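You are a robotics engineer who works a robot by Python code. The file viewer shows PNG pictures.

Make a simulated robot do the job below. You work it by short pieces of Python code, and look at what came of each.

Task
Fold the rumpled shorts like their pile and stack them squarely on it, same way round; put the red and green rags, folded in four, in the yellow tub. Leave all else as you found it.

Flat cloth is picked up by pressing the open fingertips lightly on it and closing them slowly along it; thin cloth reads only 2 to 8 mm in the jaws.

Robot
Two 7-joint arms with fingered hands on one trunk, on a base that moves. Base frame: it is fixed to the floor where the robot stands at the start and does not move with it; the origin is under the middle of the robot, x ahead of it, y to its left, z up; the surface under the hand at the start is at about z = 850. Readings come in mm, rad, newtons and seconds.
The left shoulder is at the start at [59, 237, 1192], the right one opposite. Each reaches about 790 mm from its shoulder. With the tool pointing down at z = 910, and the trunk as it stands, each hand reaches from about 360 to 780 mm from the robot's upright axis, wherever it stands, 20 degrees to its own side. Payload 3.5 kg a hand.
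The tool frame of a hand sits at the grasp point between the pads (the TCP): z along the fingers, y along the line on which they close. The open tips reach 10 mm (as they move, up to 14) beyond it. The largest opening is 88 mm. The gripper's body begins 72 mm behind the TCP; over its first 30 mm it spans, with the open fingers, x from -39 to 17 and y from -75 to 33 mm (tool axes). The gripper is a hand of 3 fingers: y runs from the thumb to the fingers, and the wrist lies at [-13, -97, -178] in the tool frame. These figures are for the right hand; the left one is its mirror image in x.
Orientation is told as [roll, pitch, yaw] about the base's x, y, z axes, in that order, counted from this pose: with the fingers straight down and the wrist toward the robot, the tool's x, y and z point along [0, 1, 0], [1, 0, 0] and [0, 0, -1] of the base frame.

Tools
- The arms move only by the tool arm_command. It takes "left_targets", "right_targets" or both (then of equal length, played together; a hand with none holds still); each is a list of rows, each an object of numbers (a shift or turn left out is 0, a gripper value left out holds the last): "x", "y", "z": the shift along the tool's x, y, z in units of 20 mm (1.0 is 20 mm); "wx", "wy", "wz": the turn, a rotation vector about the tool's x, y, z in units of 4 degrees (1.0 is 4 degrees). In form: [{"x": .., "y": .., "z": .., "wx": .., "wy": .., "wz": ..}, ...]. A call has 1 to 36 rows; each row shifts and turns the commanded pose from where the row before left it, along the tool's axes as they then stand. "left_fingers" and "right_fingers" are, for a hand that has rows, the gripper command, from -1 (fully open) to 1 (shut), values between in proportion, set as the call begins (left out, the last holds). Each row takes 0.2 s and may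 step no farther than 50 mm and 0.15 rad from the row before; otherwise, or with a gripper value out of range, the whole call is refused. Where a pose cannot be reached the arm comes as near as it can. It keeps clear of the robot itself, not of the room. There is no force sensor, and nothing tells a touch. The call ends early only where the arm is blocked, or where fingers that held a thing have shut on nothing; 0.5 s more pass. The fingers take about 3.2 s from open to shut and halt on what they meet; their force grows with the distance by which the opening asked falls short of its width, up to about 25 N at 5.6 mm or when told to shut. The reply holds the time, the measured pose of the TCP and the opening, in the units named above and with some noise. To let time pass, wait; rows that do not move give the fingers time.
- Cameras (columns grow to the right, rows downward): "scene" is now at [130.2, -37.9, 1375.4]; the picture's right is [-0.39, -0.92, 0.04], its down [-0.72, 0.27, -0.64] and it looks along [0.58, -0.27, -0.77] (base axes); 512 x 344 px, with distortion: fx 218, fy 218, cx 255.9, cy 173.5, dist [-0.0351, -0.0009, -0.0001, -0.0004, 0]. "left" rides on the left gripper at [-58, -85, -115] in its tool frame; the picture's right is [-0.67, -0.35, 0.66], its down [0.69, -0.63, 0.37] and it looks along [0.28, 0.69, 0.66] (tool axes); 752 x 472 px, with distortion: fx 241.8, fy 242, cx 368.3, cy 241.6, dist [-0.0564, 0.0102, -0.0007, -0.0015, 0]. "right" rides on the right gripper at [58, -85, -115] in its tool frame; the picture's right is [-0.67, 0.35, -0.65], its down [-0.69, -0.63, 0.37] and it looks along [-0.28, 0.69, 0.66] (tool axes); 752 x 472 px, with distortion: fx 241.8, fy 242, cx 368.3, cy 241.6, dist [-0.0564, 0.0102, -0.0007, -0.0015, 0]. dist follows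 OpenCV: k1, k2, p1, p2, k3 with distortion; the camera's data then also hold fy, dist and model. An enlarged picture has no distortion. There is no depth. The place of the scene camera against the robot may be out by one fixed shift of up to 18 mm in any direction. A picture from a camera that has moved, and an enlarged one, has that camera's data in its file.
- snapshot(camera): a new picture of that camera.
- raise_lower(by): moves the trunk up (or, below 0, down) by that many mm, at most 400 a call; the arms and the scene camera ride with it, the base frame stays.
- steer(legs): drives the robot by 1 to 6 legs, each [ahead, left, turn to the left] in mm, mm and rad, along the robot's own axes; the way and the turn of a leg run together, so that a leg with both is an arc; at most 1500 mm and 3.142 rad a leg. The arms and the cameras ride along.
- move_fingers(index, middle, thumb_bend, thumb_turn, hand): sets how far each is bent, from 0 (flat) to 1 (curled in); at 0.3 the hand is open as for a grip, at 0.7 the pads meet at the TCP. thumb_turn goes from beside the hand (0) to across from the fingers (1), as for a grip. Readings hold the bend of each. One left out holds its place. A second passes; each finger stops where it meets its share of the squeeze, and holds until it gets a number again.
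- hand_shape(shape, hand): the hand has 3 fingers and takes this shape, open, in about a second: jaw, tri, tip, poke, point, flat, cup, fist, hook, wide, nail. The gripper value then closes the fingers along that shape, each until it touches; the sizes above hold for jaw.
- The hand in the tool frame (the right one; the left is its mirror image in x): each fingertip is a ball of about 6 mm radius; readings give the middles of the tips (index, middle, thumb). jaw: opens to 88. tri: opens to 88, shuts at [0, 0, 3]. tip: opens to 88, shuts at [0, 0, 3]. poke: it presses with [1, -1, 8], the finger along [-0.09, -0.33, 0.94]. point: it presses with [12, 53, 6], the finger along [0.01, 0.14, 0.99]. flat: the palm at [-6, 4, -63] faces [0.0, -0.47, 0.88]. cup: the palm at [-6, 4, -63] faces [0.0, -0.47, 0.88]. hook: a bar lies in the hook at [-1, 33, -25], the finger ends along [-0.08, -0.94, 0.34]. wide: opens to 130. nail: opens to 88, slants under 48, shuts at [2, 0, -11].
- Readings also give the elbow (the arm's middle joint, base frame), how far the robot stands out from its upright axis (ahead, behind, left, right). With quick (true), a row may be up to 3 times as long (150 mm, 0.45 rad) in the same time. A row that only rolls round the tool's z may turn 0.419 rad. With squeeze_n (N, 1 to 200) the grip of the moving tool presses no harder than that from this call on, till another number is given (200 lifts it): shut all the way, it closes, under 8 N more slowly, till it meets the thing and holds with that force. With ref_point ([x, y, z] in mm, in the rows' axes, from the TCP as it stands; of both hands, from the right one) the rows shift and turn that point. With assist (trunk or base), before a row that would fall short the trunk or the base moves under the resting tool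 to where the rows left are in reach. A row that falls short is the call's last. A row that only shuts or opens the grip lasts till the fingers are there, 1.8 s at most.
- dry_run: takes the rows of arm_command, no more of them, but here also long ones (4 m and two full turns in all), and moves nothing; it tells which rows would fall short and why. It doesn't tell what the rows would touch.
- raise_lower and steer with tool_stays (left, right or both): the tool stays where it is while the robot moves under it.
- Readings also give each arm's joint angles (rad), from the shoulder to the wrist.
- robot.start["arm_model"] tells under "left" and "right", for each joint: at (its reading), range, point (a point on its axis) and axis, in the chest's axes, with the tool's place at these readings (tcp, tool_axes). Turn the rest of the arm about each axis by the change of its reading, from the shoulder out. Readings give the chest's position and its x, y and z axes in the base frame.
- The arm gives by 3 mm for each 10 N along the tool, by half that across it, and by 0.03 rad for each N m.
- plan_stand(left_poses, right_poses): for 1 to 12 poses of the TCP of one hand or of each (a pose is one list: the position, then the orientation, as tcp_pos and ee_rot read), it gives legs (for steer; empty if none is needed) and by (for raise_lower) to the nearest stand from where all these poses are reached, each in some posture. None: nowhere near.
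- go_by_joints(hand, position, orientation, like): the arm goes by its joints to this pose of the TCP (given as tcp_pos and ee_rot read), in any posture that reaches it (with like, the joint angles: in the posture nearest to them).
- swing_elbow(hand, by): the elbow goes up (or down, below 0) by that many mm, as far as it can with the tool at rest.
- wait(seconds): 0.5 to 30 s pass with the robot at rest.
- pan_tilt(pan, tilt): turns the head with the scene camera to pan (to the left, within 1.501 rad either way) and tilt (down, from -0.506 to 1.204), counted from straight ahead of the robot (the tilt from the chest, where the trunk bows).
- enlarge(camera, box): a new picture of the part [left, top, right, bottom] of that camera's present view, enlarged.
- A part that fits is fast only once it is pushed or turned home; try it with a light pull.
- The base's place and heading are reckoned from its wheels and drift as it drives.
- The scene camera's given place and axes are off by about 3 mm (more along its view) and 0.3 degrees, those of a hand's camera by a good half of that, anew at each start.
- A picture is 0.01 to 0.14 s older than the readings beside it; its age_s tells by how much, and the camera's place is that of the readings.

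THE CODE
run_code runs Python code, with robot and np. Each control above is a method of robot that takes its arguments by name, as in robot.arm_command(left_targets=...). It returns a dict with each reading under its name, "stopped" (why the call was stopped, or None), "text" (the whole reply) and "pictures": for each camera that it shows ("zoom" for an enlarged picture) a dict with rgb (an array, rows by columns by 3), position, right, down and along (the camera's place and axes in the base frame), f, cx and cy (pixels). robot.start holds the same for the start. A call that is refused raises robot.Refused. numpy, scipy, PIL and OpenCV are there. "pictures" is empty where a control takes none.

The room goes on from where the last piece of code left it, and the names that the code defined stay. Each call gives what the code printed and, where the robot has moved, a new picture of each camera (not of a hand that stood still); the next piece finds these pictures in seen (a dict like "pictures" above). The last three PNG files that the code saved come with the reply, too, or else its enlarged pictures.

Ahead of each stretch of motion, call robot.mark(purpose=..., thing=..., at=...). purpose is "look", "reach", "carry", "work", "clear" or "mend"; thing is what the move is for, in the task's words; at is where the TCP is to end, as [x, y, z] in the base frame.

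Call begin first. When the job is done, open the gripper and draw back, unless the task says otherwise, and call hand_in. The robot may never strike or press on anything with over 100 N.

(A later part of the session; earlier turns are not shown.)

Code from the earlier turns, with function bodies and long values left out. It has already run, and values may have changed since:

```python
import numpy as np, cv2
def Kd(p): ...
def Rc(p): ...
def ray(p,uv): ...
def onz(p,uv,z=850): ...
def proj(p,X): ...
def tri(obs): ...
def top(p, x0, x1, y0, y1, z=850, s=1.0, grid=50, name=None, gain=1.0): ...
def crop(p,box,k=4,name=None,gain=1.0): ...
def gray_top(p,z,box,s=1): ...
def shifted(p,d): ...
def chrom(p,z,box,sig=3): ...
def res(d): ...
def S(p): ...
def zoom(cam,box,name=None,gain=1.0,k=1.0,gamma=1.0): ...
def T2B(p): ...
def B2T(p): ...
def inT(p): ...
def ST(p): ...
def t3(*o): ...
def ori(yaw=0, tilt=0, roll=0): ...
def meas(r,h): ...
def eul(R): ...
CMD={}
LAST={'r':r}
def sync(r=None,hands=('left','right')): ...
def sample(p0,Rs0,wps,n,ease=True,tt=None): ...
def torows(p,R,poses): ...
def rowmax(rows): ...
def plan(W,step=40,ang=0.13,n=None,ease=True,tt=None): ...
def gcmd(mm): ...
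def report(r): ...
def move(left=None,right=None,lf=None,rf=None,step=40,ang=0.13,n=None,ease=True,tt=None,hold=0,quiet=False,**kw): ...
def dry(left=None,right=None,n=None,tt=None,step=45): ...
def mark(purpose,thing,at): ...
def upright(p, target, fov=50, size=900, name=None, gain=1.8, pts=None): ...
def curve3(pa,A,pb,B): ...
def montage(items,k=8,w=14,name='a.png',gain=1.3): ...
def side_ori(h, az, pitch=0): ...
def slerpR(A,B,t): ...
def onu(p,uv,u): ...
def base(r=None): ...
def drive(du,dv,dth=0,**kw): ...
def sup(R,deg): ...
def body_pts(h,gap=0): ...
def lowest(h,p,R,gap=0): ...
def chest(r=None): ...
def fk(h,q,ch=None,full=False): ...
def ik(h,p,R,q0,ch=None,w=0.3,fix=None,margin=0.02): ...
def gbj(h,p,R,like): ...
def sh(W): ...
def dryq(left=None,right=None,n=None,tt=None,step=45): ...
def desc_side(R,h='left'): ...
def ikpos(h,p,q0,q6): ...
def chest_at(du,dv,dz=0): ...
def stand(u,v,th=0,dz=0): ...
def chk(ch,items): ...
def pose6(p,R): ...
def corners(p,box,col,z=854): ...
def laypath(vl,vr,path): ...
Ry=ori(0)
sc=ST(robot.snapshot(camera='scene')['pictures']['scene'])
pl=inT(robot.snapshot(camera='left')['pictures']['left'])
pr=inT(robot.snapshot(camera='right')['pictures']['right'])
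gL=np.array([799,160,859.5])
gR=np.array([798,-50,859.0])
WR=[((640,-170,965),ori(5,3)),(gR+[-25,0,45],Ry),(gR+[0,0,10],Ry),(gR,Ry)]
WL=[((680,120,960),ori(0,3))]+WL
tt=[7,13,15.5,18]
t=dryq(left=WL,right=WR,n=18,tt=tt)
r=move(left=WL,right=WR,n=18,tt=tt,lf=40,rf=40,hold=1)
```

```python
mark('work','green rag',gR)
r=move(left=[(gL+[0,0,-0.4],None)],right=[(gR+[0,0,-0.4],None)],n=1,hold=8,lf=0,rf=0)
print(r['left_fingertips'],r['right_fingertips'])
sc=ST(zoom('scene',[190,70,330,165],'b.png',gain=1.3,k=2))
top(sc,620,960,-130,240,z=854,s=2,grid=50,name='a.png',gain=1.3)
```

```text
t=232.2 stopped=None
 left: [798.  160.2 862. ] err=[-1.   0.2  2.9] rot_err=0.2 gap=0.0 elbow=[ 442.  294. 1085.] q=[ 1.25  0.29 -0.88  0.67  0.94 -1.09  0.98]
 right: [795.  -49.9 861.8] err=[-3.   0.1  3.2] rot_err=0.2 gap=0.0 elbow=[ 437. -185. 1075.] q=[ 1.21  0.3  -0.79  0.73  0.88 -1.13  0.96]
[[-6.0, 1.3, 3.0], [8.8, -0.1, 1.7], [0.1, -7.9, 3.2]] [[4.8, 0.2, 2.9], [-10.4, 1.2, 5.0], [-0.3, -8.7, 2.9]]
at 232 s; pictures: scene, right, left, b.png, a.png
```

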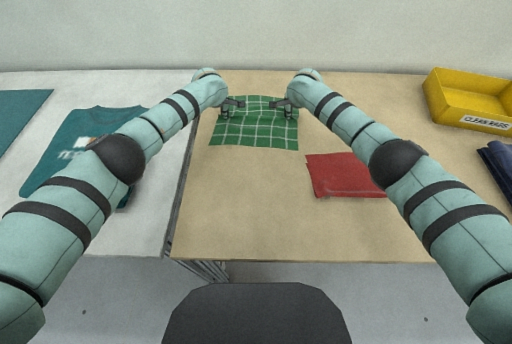

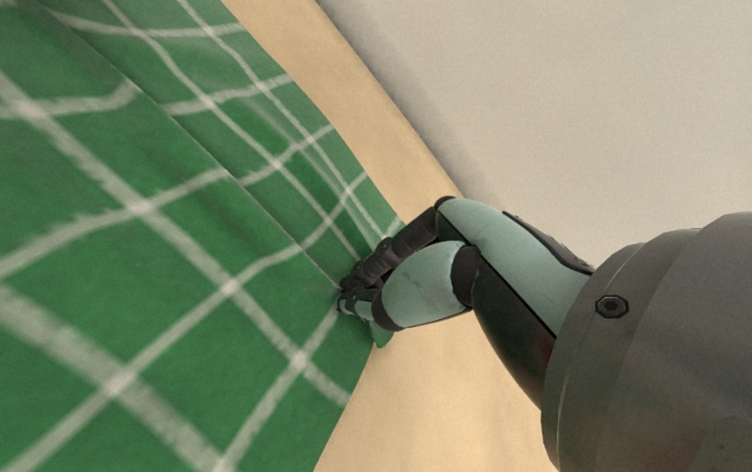

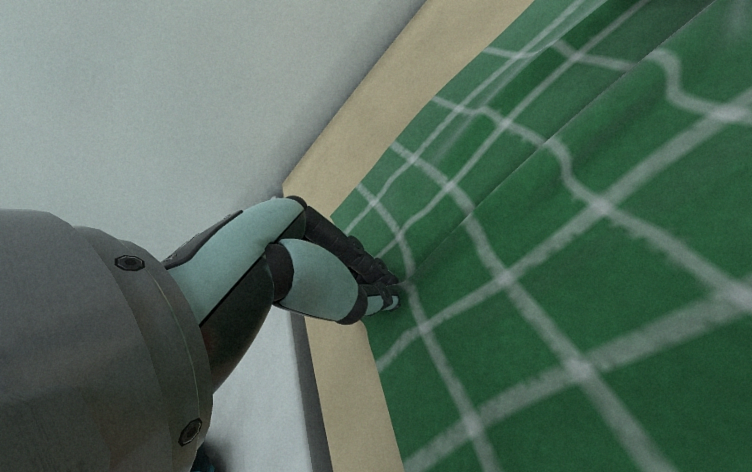

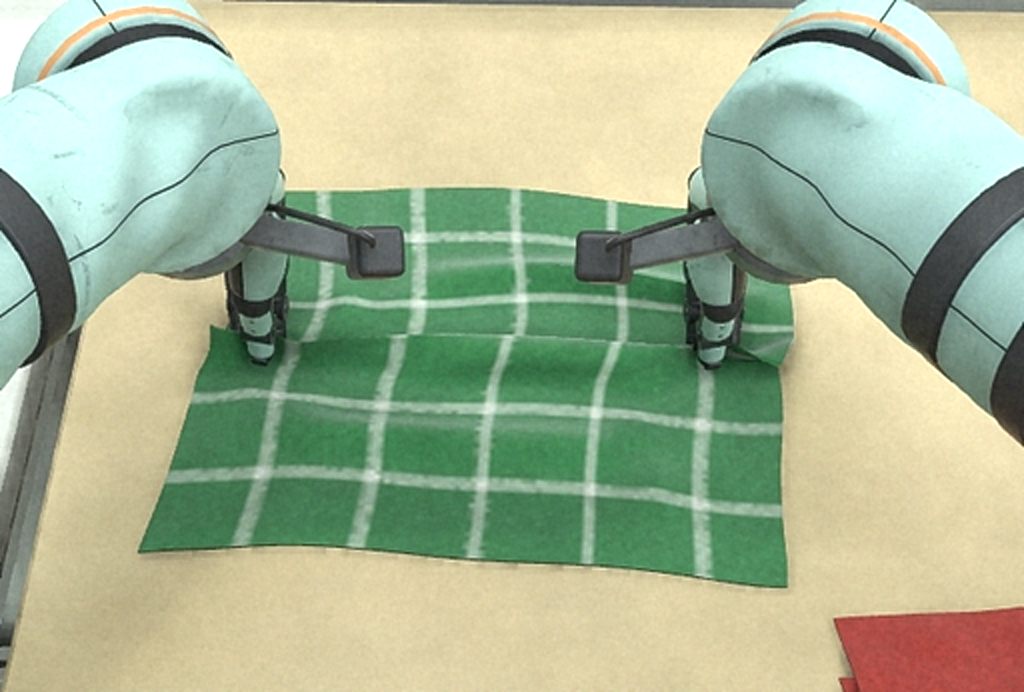

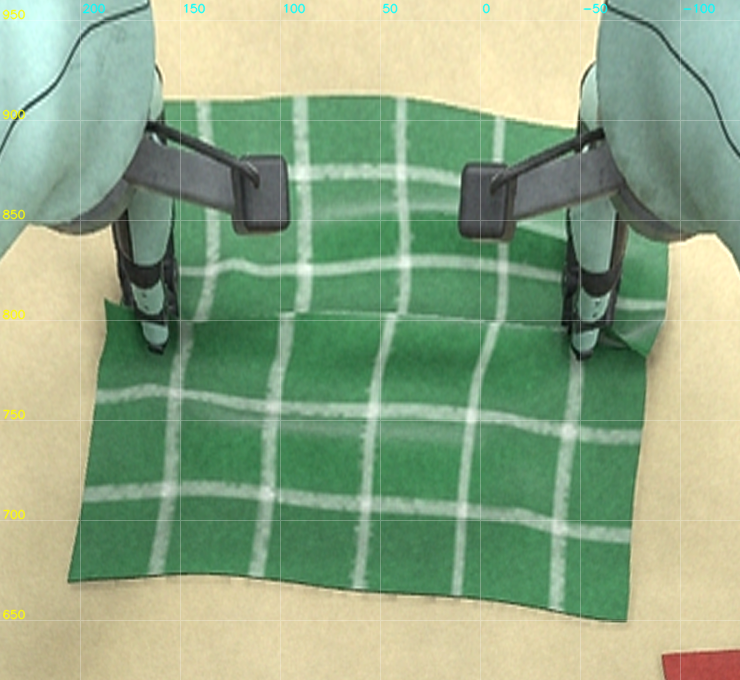

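```python
print(CMD)
r=robot.snapshot(camera='scene')
p=r['pictures']['scene']
from PIL import Image
Image.fromarray(p['rgb']).resize((1024,688),Image.LANCZOS).save('s.png')
```

```text
{'left': (array([799. , 160. , 859.1]), array([[-3.33066907e-16,  1.00000000e+00,  0.00000000e+00],
       [ 1.00000000e+00,  3.33066907e-16,  0.00000000e+00],
       [ 0.00000000e+00,  0.00000000e+00, -1.00000000e+00]])), 'right': (array([798. , -50. , 858.6]), array([[-3.33066907e-16,  1.00000000e+00,  0.00000000e+00],
       [ 1.00000000e+00,  3.33066907e-16,  0.00000000e+00],
       [ 0.00000000e+00,  0.00000000e+00, -1.00000000e+00]]))}
at 232 s; pictures: s.png
```

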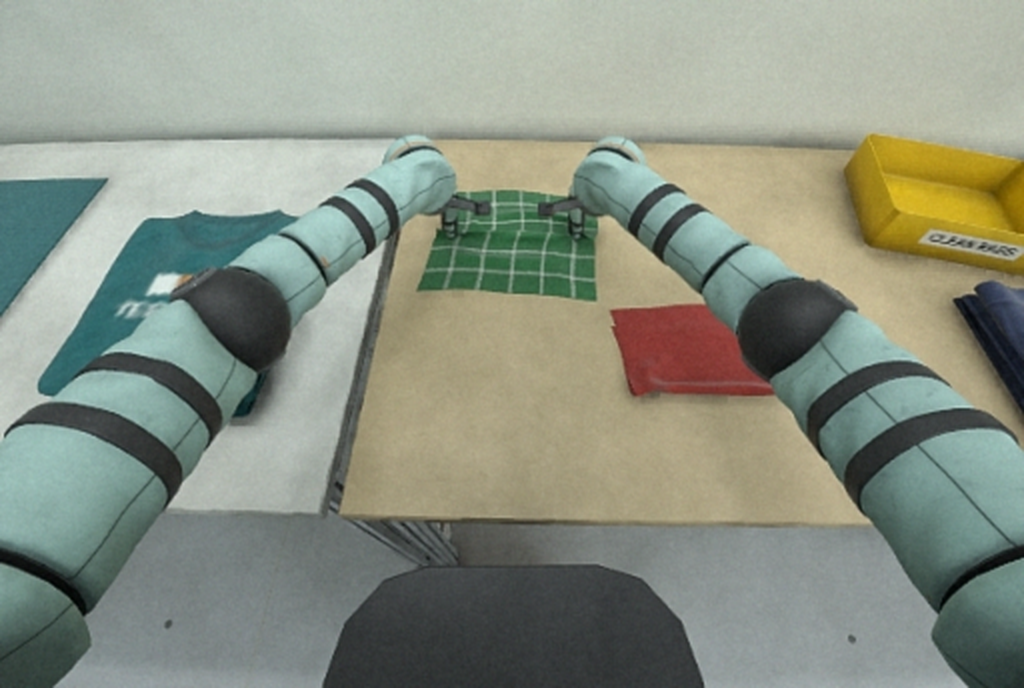

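```python
pl=inT(robot.snapshot(camera='left')['pictures']['left']);pr=inT(robot.snapshot(camera='right')['pictures']['right'])
ps=ST(zoom('scene',[180,80,320,174]))
top(ps,600,980,-150,260,z=853,s=2,name='a.png',gain=1.4)
Image.fromarray(np.vstack([np.clip(pl['rgb']*1.6,0,255).astype(np.uint8),np.clip(pr['rgb']*1.6,0,255).astype(np.uint8)])).save('b.png')
print(LAST['r']['left_fingertips'] if 'left_fingertips' in LAST['r'] else list(LAST['r'].keys()))
print(LAST['r'].get('right_fingertips'))
```

```text
[[-6.0, 1.3, 3.0], [8.8, -0.1, 1.7], [0.1, -7.9, 3.2]]
[[4.8, 0.2, 2.9], [-10.4, 1.2, 5.0], [-0.3, -8.7, 2.9]]
at 232 s; pictures: a.png, b.png
```

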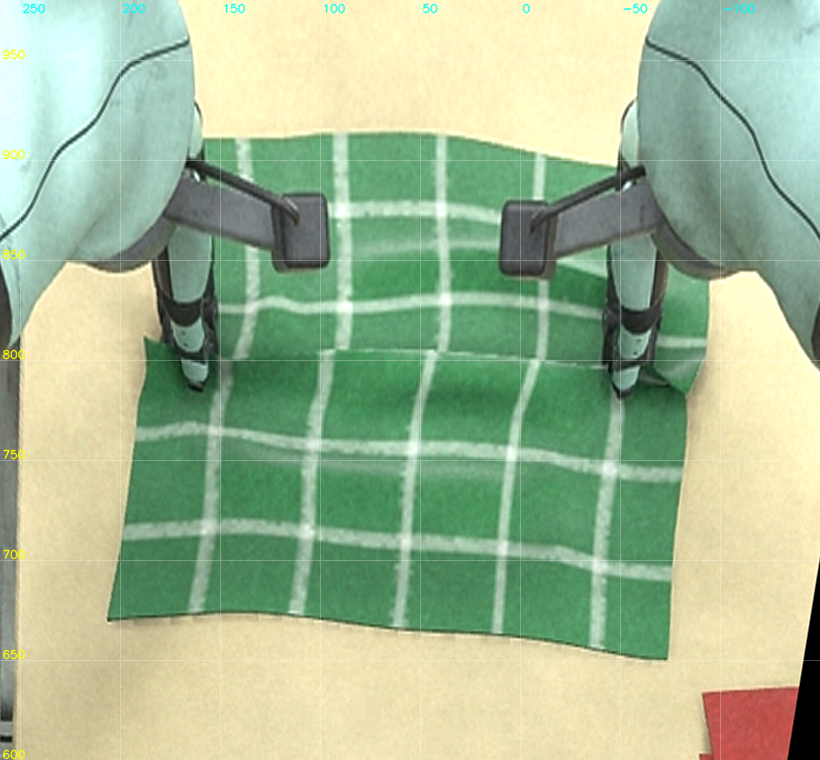

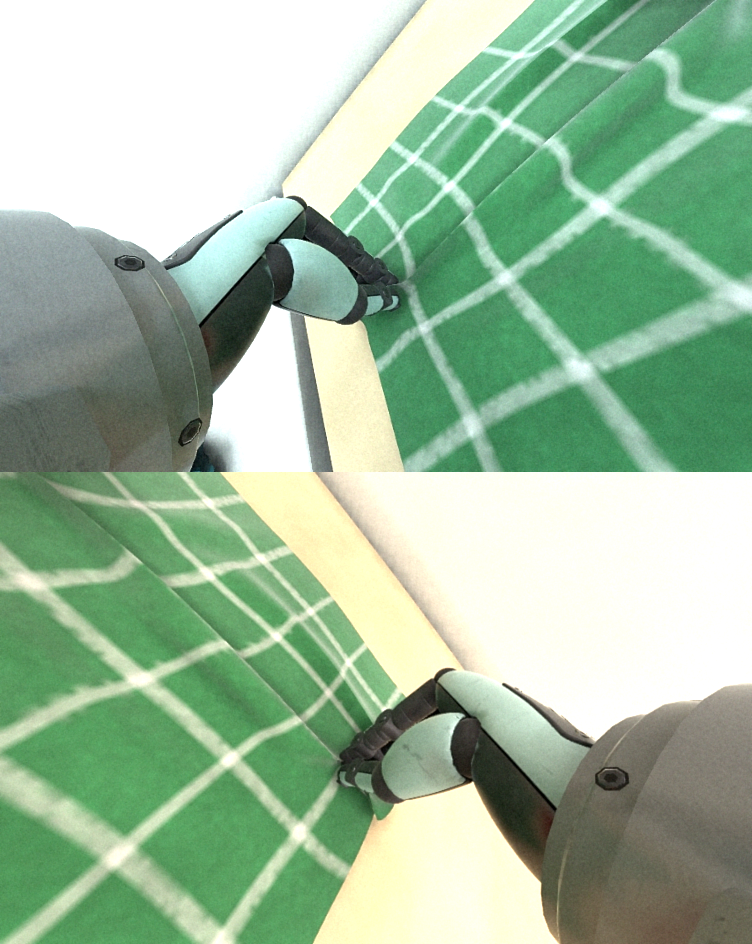

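```python
L=[((797,160,895),ori(0,2)),((780,165,960),ori(0,7)),((745,172,1012),ori(0,12))]
Rr=[((796,-50,895),ori(0,2)),((780,-45,960),ori(0,7)),((745,-38,1012),ori(0,12))]
t=dryq(L,Rr,n=14);print(t)
if 'every row' in t:
    mark('work','green rag',(745,-38,1012))
    r=move(left=L,right=Rr,n=14)
    print(r['left_fingertips'],r['right_fingertips'])
    ps=ST(zoom('scene',[180,50,320,144],'z.png',gain=1.4))
```

```text
every row is in reach
t=235.4 stopped=None
 left: [ 743.4  172.9 1012.3] err=[-1.6  0.9  0.3] rot_err=0.2 gap=0.0 elbow=[ 427.  398. 1098.] q=[ 1.18  0.63 -0.78  1.54  0.98 -1.6   1.42]
 right: [ 741.7  -37.9 1013.4] err=[-3.3  0.1  1.4] rot_err=0.2 gap=0.0 elbow=[ 427. -258. 1079.] q=[ 1.14  0.53 -0.69  1.52  0.92 -1.67  1.39]
[[-6.0, 1.3, 3.0], [8.8, -0.1, 1.7], [0.1, -7.9, 3.2]] [[4.8, 0.2, 2.9], [-9.1, -0.8, 3.9], [1.1, -6.9, 3.5]]
at 236 s; pictures: scene, right, left, z.png
```

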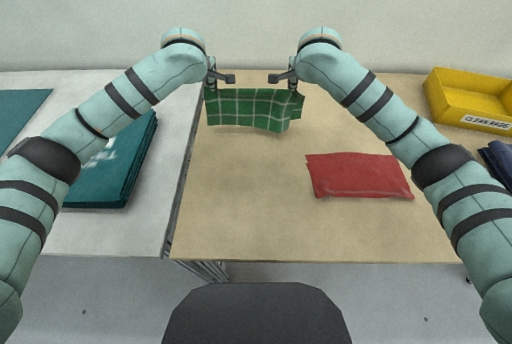

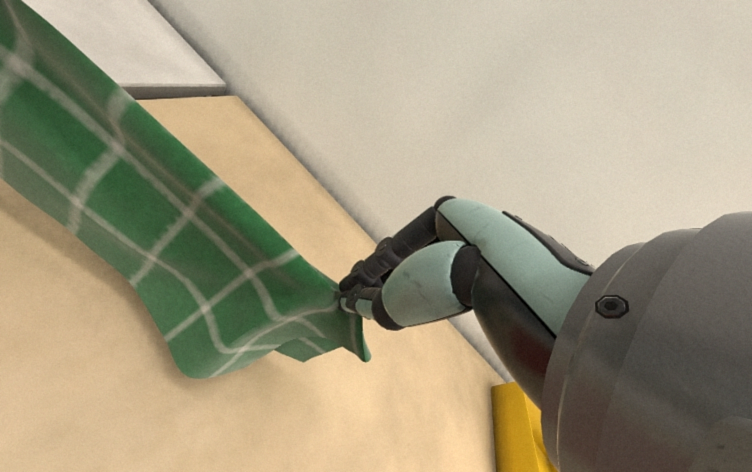

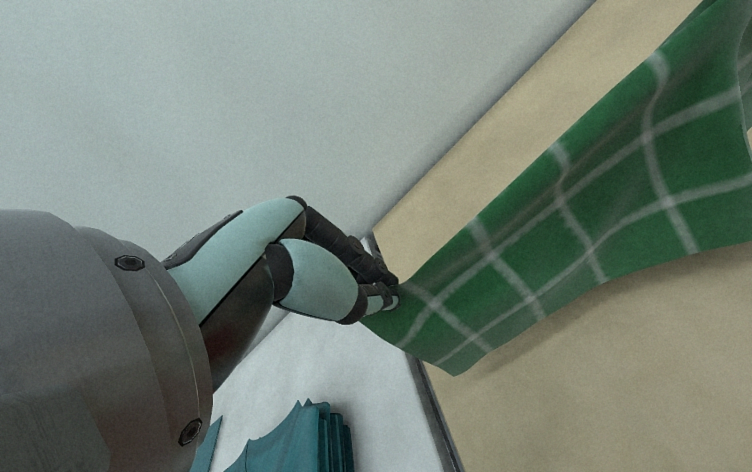

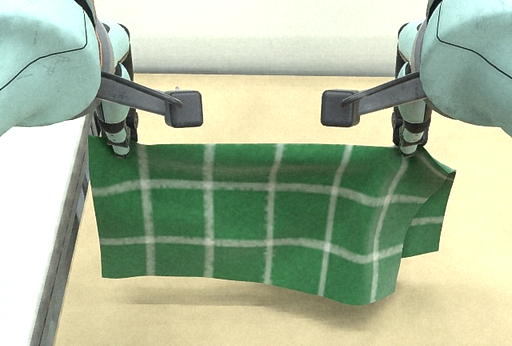

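```python
pl=inT(seen['left']);pr=inT(seen['right'])
a=upright(pl,(745,0,940),fov=75,name='a.png',gain=1.6)
b=upright(pr,(735,-30,940),fov=85,name='b.png',gain=1.4)
ps=ST(zoom('scene',[196,70,316,150]))
c=upright(ps,(745,60,950),fov=32,name='c.png',gain=1.4)
print(pl['position'],pr['position'],ps['position'])
```

```text
[ 636.19098456  115.58495213 1108.9       ] [ 635.19649773   19.70632575 1108.2       ] [ 233.27604341   57.94607469 1378.5       ]
at 236 s; pictures: a.png, b.png, c.png
```

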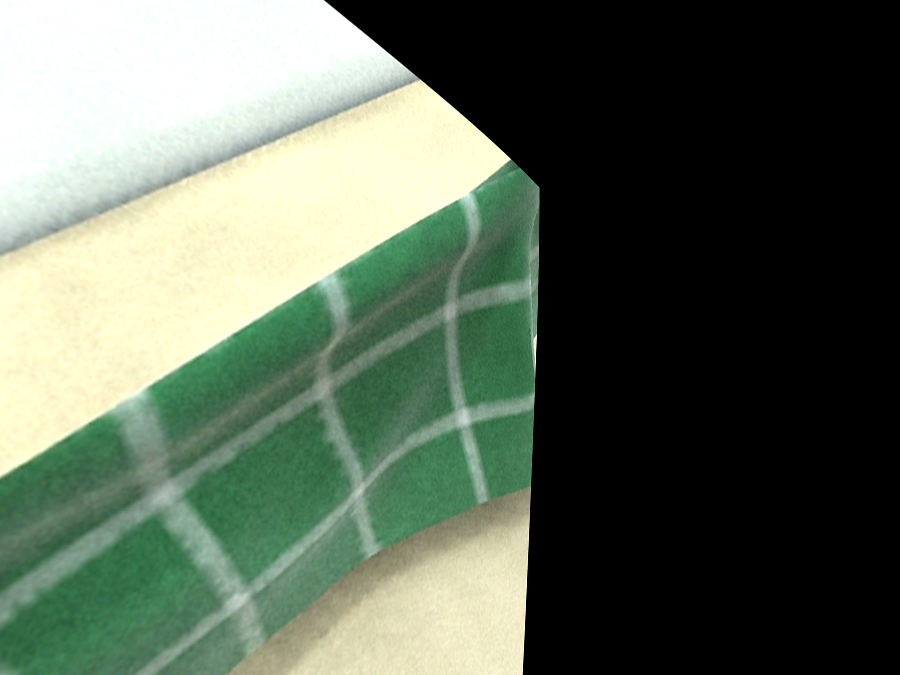

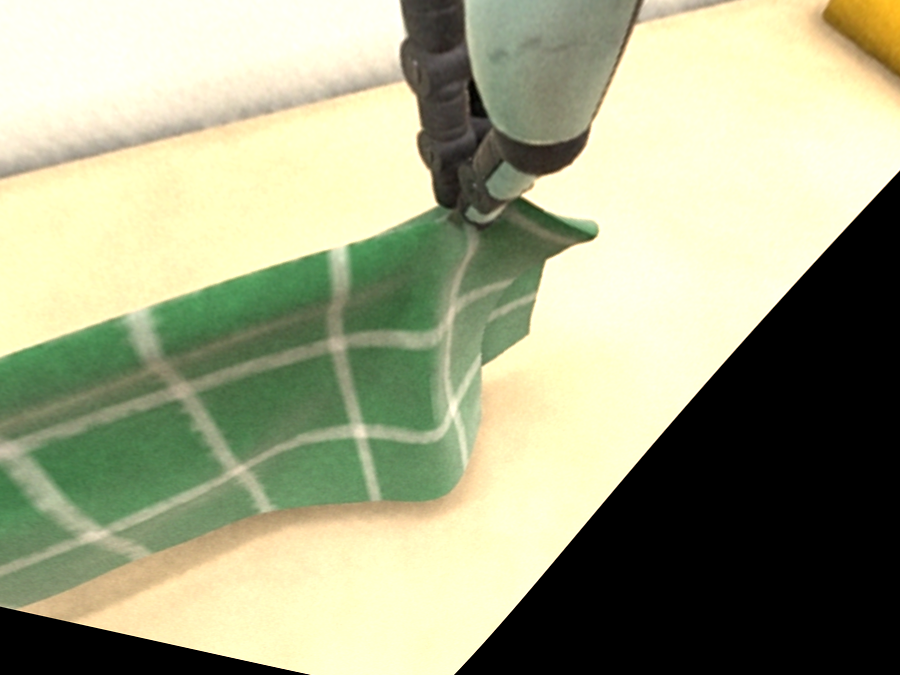

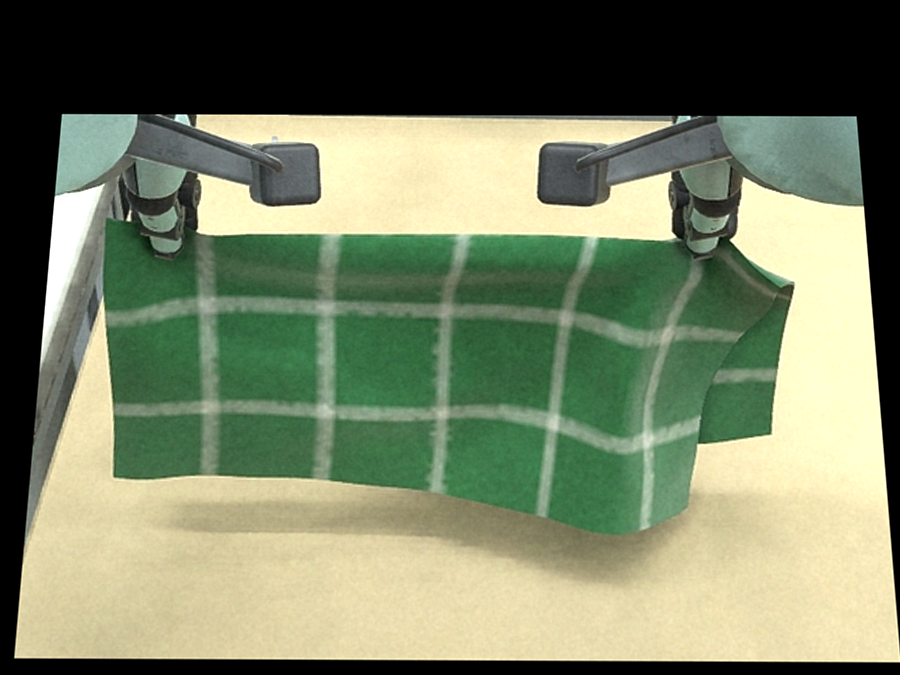

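```python
print('far BR',t3((b,(528,333)),(c,(770,435))))
print('near stripe5 bottom',t3((b,(463,472)),(c,(645,528))))
print('near stripe4 bottom',t3((b,(377,500)),(c,(542,516))))
print('near stripe3 bottom',t3((b,(268,510)),(c,(436,492))))
print('near stripe2 bottom',t3((b,(147,553)),(c,(321,479))))
print('ridge right end',t3((b,(597,232)),(c,(793,288))))
print('near BL',t3((pl,(455,375)),(c,(114,476))))
print('ridge L end',t3((pl,(360,322)),(c,(106,220))))
```

```text
far BR (array([749., -84., 889.]), array([0.4, 0.4]))
near stripe5 bottom (array([700., -22., 881.]), array([2.5, 2.5]))
near stripe4 bottom (array([704.,  21., 884.]), array([0.9, 0.9]))
near stripe3 bottom (array([724.,  67., 879.]), array([0.9, 0.9]))
near stripe2 bottom (array([728., 118., 883.]), array([0.4, 0.4]))
ridge right end (array([717., -74., 997.]), array([1.4, 1.4]))
near BL (array([734., 210., 878.]), array([0.7, 0.7]))
ridge L end (array([ 729.,  193., 1020.]), array([2.5, 2.5]))
at 236 s; pictures: none, as the robot has not moved
```

```python
L,Rr=laypath(173,-39,[(736,985,16),(713,955,22),(673,922,28),(628,888,33),(583,868,35)])
t=dryq(L,Rr,n=19,tt=[3,7,11,15,19]);print(t)
print(lowest('left',np.array([583,173,868.]),ori(0,35),0),lowest('left',np.array([583,173,873.]),ori(0,35),20))
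if 'every row' in t:
    mark('work','green rag',(583,-39,868))
    r=move(left=L,right=Rr,n=19,tt=[3,7,11,15,19])
    ps=ST(zoom('scene',[170,100,340,215]))
    top(ps,520,800,-150,260,z=855,s=2,name='a.png',gain=1.4)
```

```text
every row is in reach
860.5435063274364 859.807741963926
t=240.6 stopped=None
 left: [581.1 173.1 868.6] err=[-1.9  0.1  0.6] rot_err=0.4 gap=0.0 elbow=[294. 455. 969.] q=[ 0.56  0.69 -1.05  2.06 -0.05 -1.54  1.88]
 right: [579.4 -38.7 869.3] err=[-3.6  0.3  1.3] rot_err=0.2 gap=0.0 elbow=[ 287. -317.  951.] q=[ 0.52  0.6  -1.01  2.04 -0.1  -1.54  1.81]
at 241 s; pictures: scene, right, left, a.png
```

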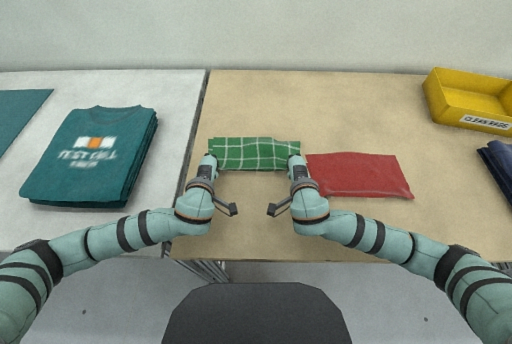

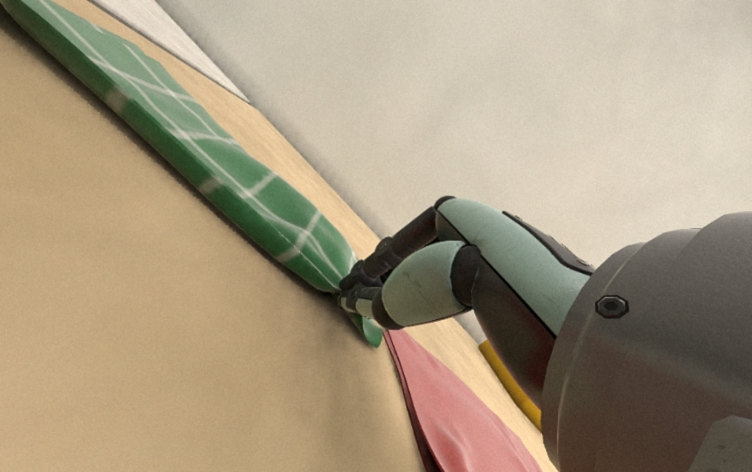

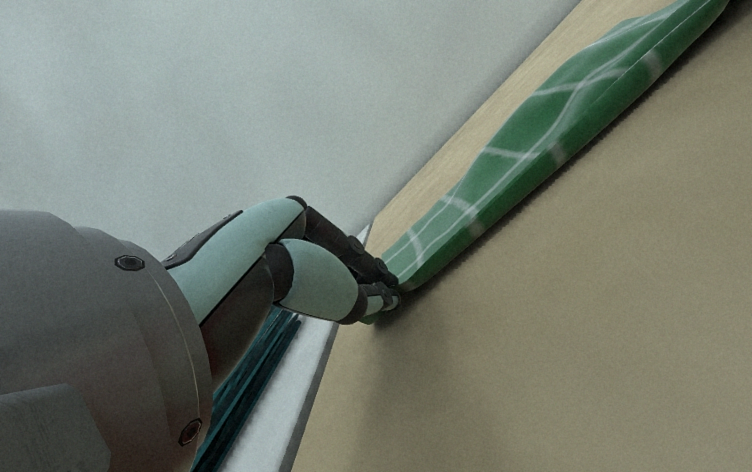

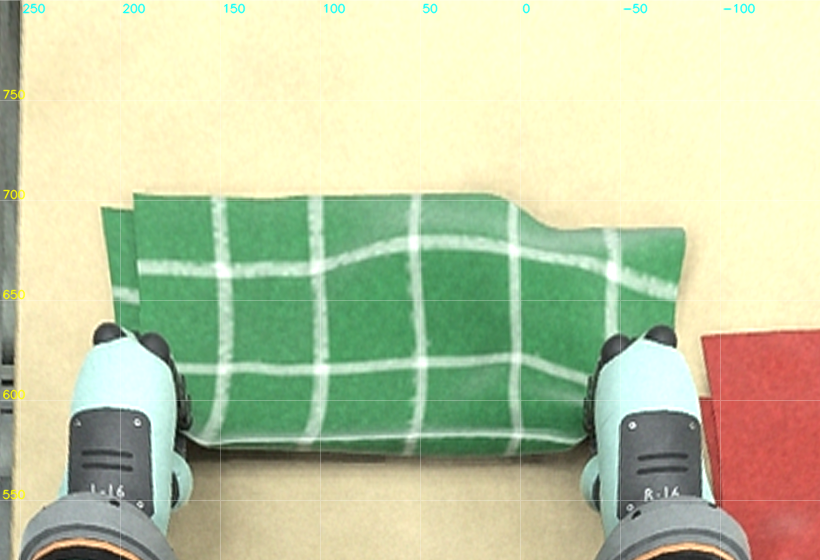

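```python
pl=inT(zoom('left',[380,0,752,300]));pr=inT(zoom('right',[0,0,420,370]))
a=upright(pl,(660,70,860),fov=60,name='a.png',gain=1.7)
b=upright(pr,(660,20,860),fov=70,name='b.png',gain=1.4)
ps=ST(zoom('scene',[235,125,310,175],'c.png',gain=1.4,k=2))
print(pl['position'],pr['position'])
for tl in (35,30,25,20):
  for u in (545,530,515):
    L,Rr=laypath(173,-39,[(u,869,tl)])
    print(tl,u,dryq(L,Rr,n=6))
```

```text
[445.11496761 116.25259398 916.8       ] [444.23353711  18.77483713 914.6       ]
35 545 every row is in reach
35 530 every row is in reach
35 515 every row is in reach
30 545 every row is in reach
30 530 every row is in reach
30 515 every row is in reach
25 545 every row is in reach
25 530 every row is in reach
25 515 every row is in reach
20 545 every row is in reach
20 530 every row is in reach
20 515 every row is in reach
at 241 s; pictures: scene, a.png, b.png, c.png
```

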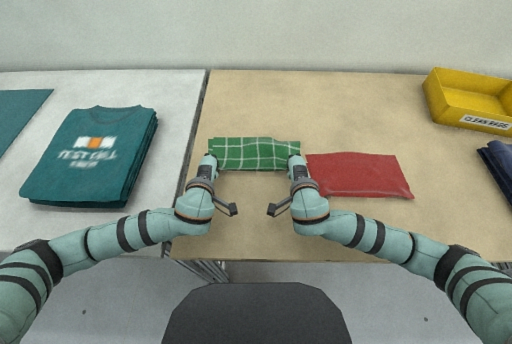

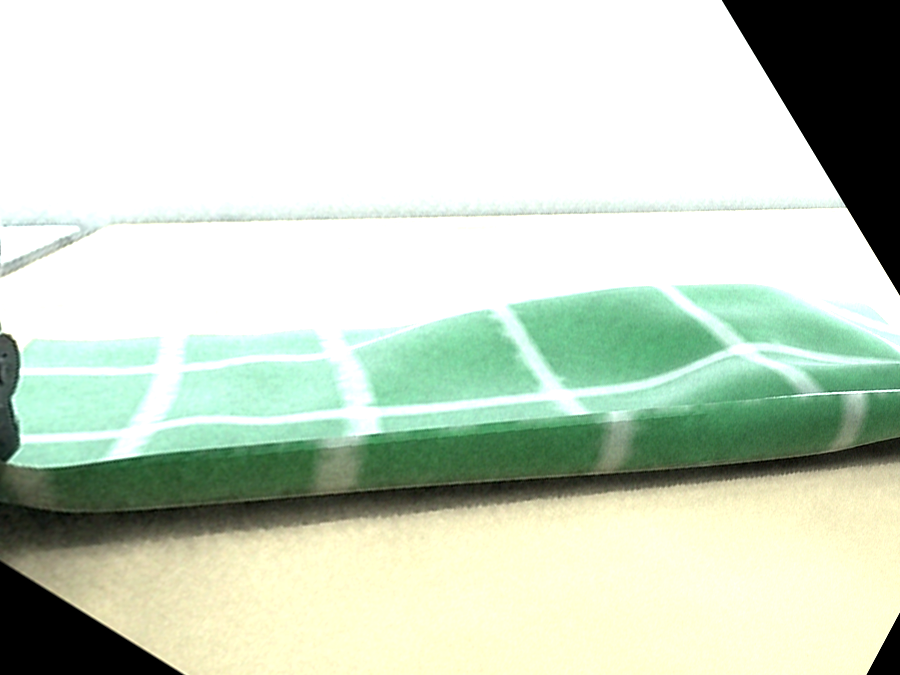

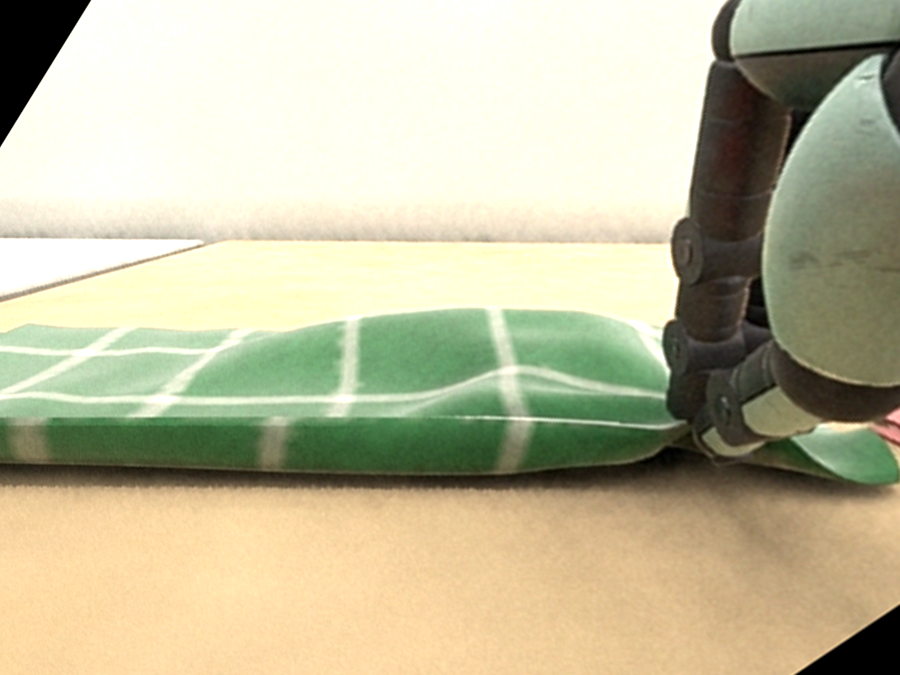

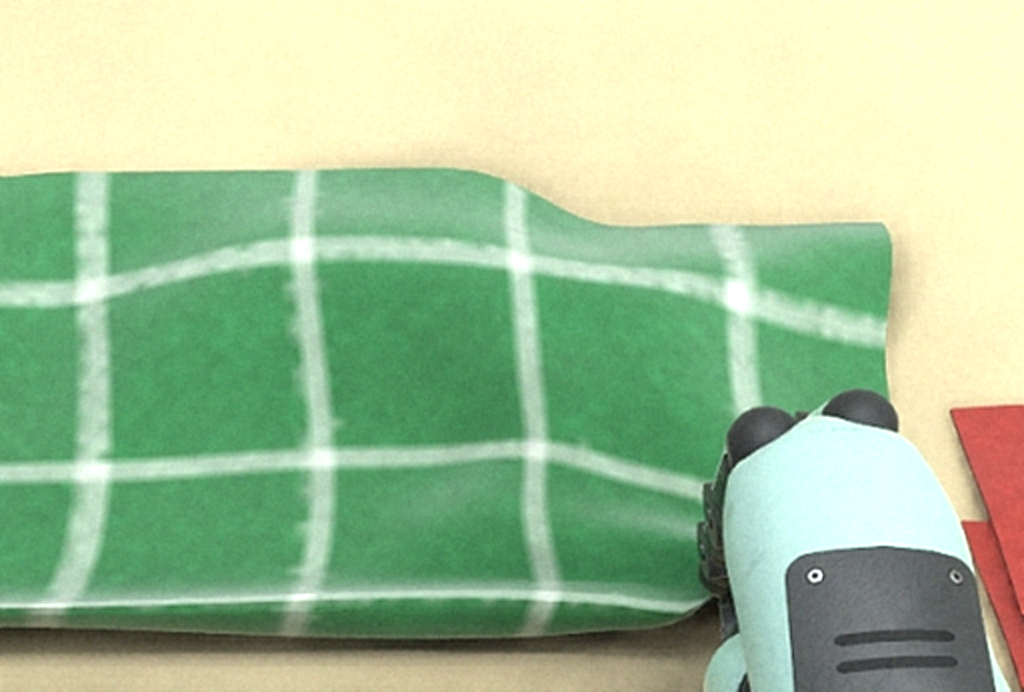

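```python
L,Rr=laypath(188,-25,[(518,868,32)])
t=dryq(L,Rr,n=8);print(t)
if 'every row' in t:
    mark('work','green rag',(518,-25,868))
    r=move(left=L,right=Rr,n=8)
    ps=ST(zoom('scene',[170,100,340,215]))
    top(ps,470,750,-150,260,z=855,s=2,name='a.png',gain=1.4)
    pr=inT(zoom('right',[0,0,420,370]))
    b=upright(pr,(600,30,860),fov=70,name='b.png',gain=1.3)
```

```text
every row is in reach
t=242.7 stopped=None
 left: [515.7 188.  868.3] err=[-2.3  0.   0.3] rot_err=0.5 gap=0.0 elbow=[252. 476. 961.] q=[ 0.42  0.74 -1.06  2.26 -0.06 -1.65  1.88]
 right: [514.2 -24.1 868.5] err=[-3.8  0.9  0.5] rot_err=0.1 gap=0.0 elbow=[ 250. -309.  929.] q=[ 0.4   0.55 -1.05  2.19 -0.1  -1.7   1.78]
at 243 s; pictures: scene, right, left, a.png, b.png
```

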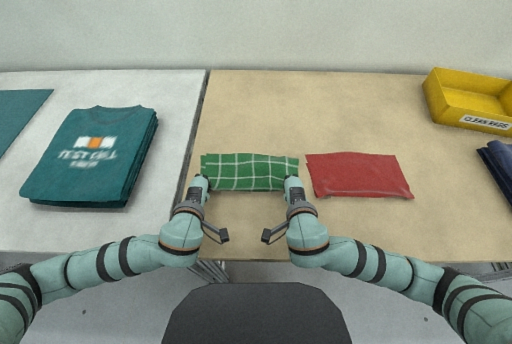

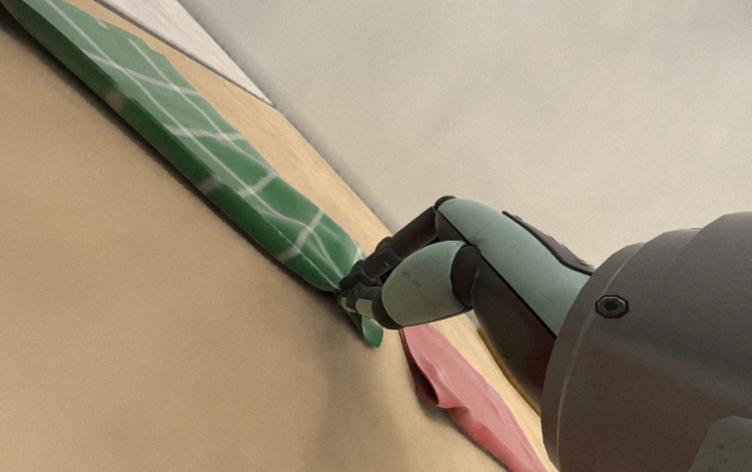

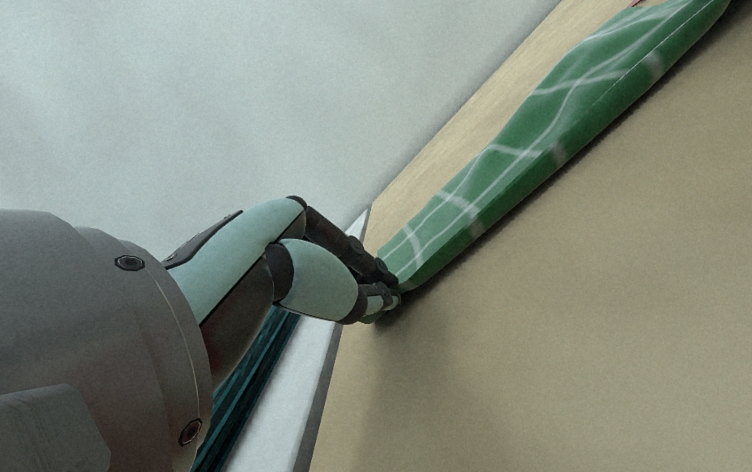

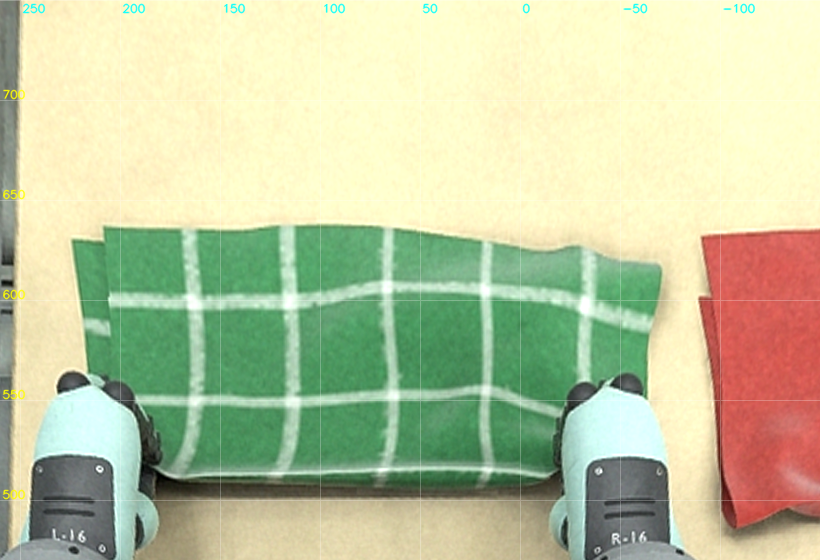

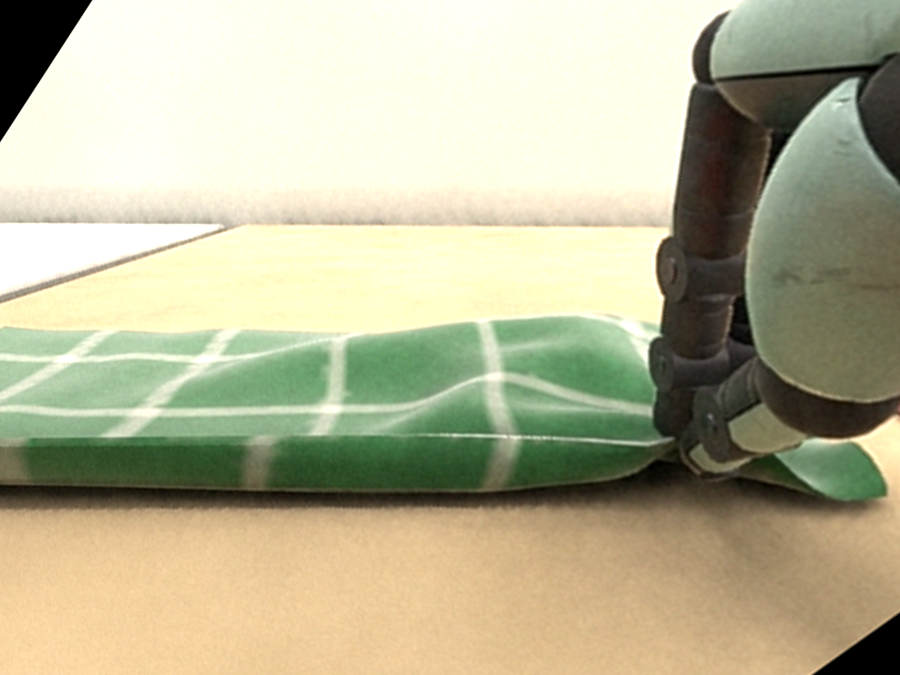

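```python
L,Rr=laypath(186,-27,[(545,930,33),(610,995,35),(700,1015,37),(755,1012,38)])
t=dryq(L,Rr,n=16);print(t)
if 'every row' in t:
    mark('mend','green rag',(755,-27,1012))
    r=move(left=L,right=Rr,n=16,hold=2)
    ps=ST(zoom('scene',[190,60,320,147]))
    c=upright(ps,(755,75,950),fov=32,name='c.png',gain=1.4)
    pr=inT(robot.snapshot(camera='right')['pictures']['right'])
    b=upright(pr,(750,0,940),fov=85,name='b.png',gain=1.4)
```

```text
every row is in reach
t=246.3 stopped=None
 left: [ 752.2  186.6 1012.4] err=[-2.8  0.6  0.4] rot_err=0.4 gap=0.0 elbow=[ 394.  428. 1055.] q=[ 0.98  0.69 -0.83  1.71  0.3  -1.31  1.59]
 right: [ 750.   -25.9 1012.5] err=[-5.   1.1  0.5] rot_err=0.3 gap=0.0 elbow=[ 399. -268. 1032.] q=[ 0.97  0.52 -0.77  1.66  0.25 -1.37  1.52]
at 247 s; pictures: scene, right, left, c.png, b.png
```

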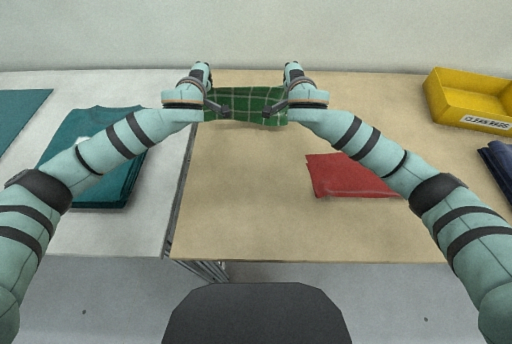

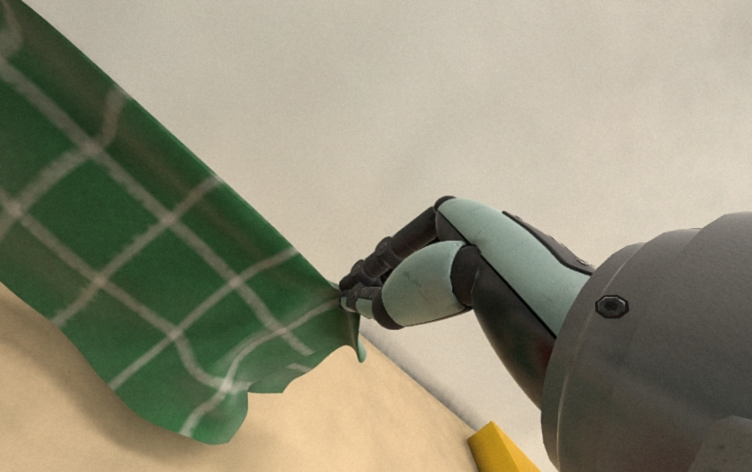

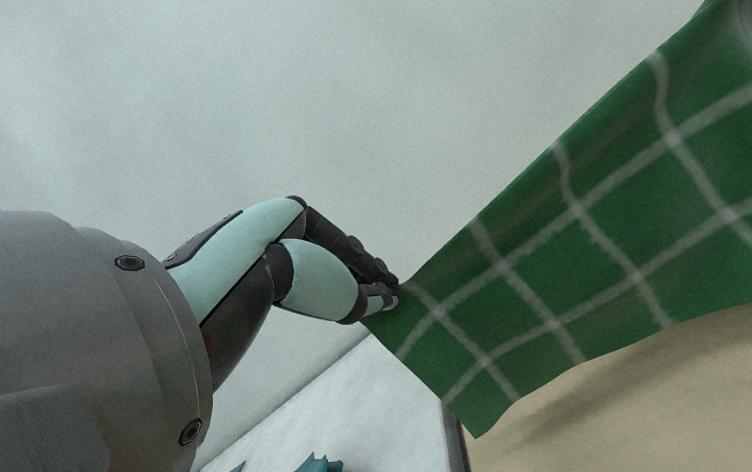

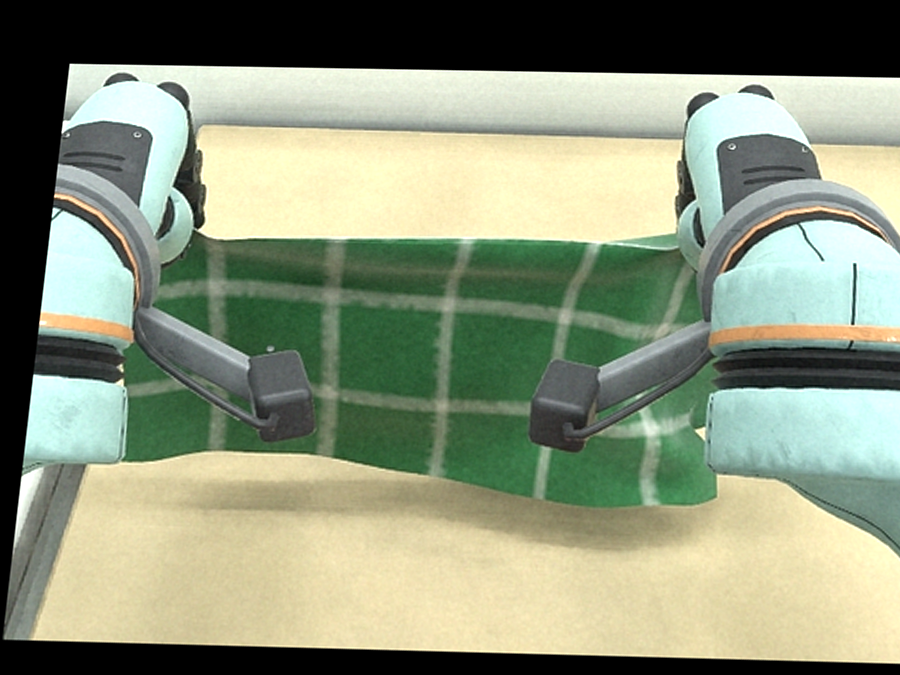

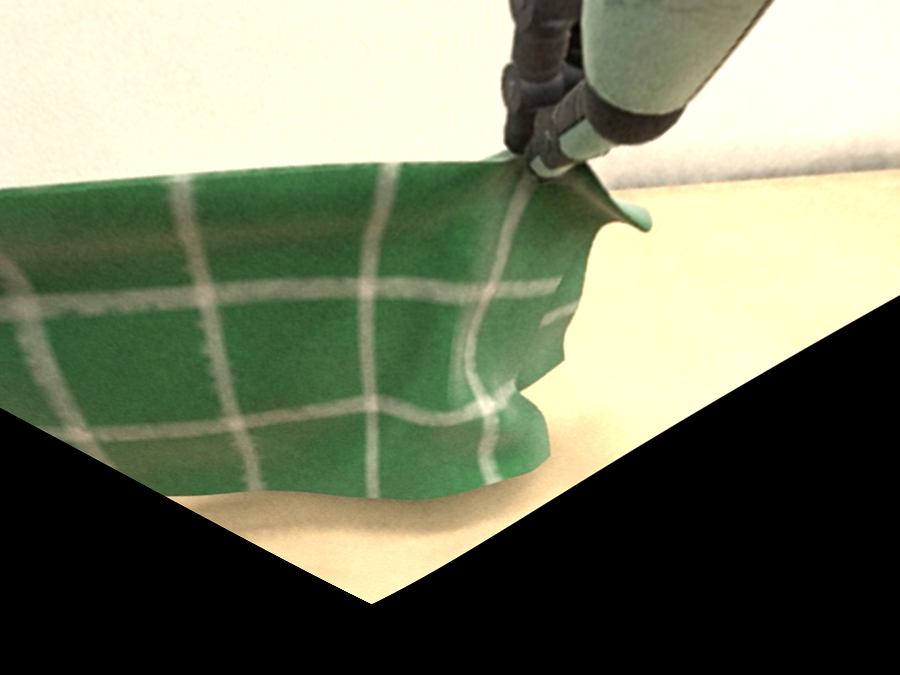

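```python
pr=inT(zoom('right',[130,250,400,470]))
b=upright(pr,(745,-30,935),fov=52,name='b.png',gain=1.7)
pl=inT(zoom('left',[552,0,752,330]))
a=upright(pl,(745,20,940),fov=50,name='a.png',gain=2.2)
ps=ST(zoom('scene',[250,80,310,135],'c.png',gain=1.6,k=2))
```

```text
at 248 s; pictures: b.png, a.png, c.png
```

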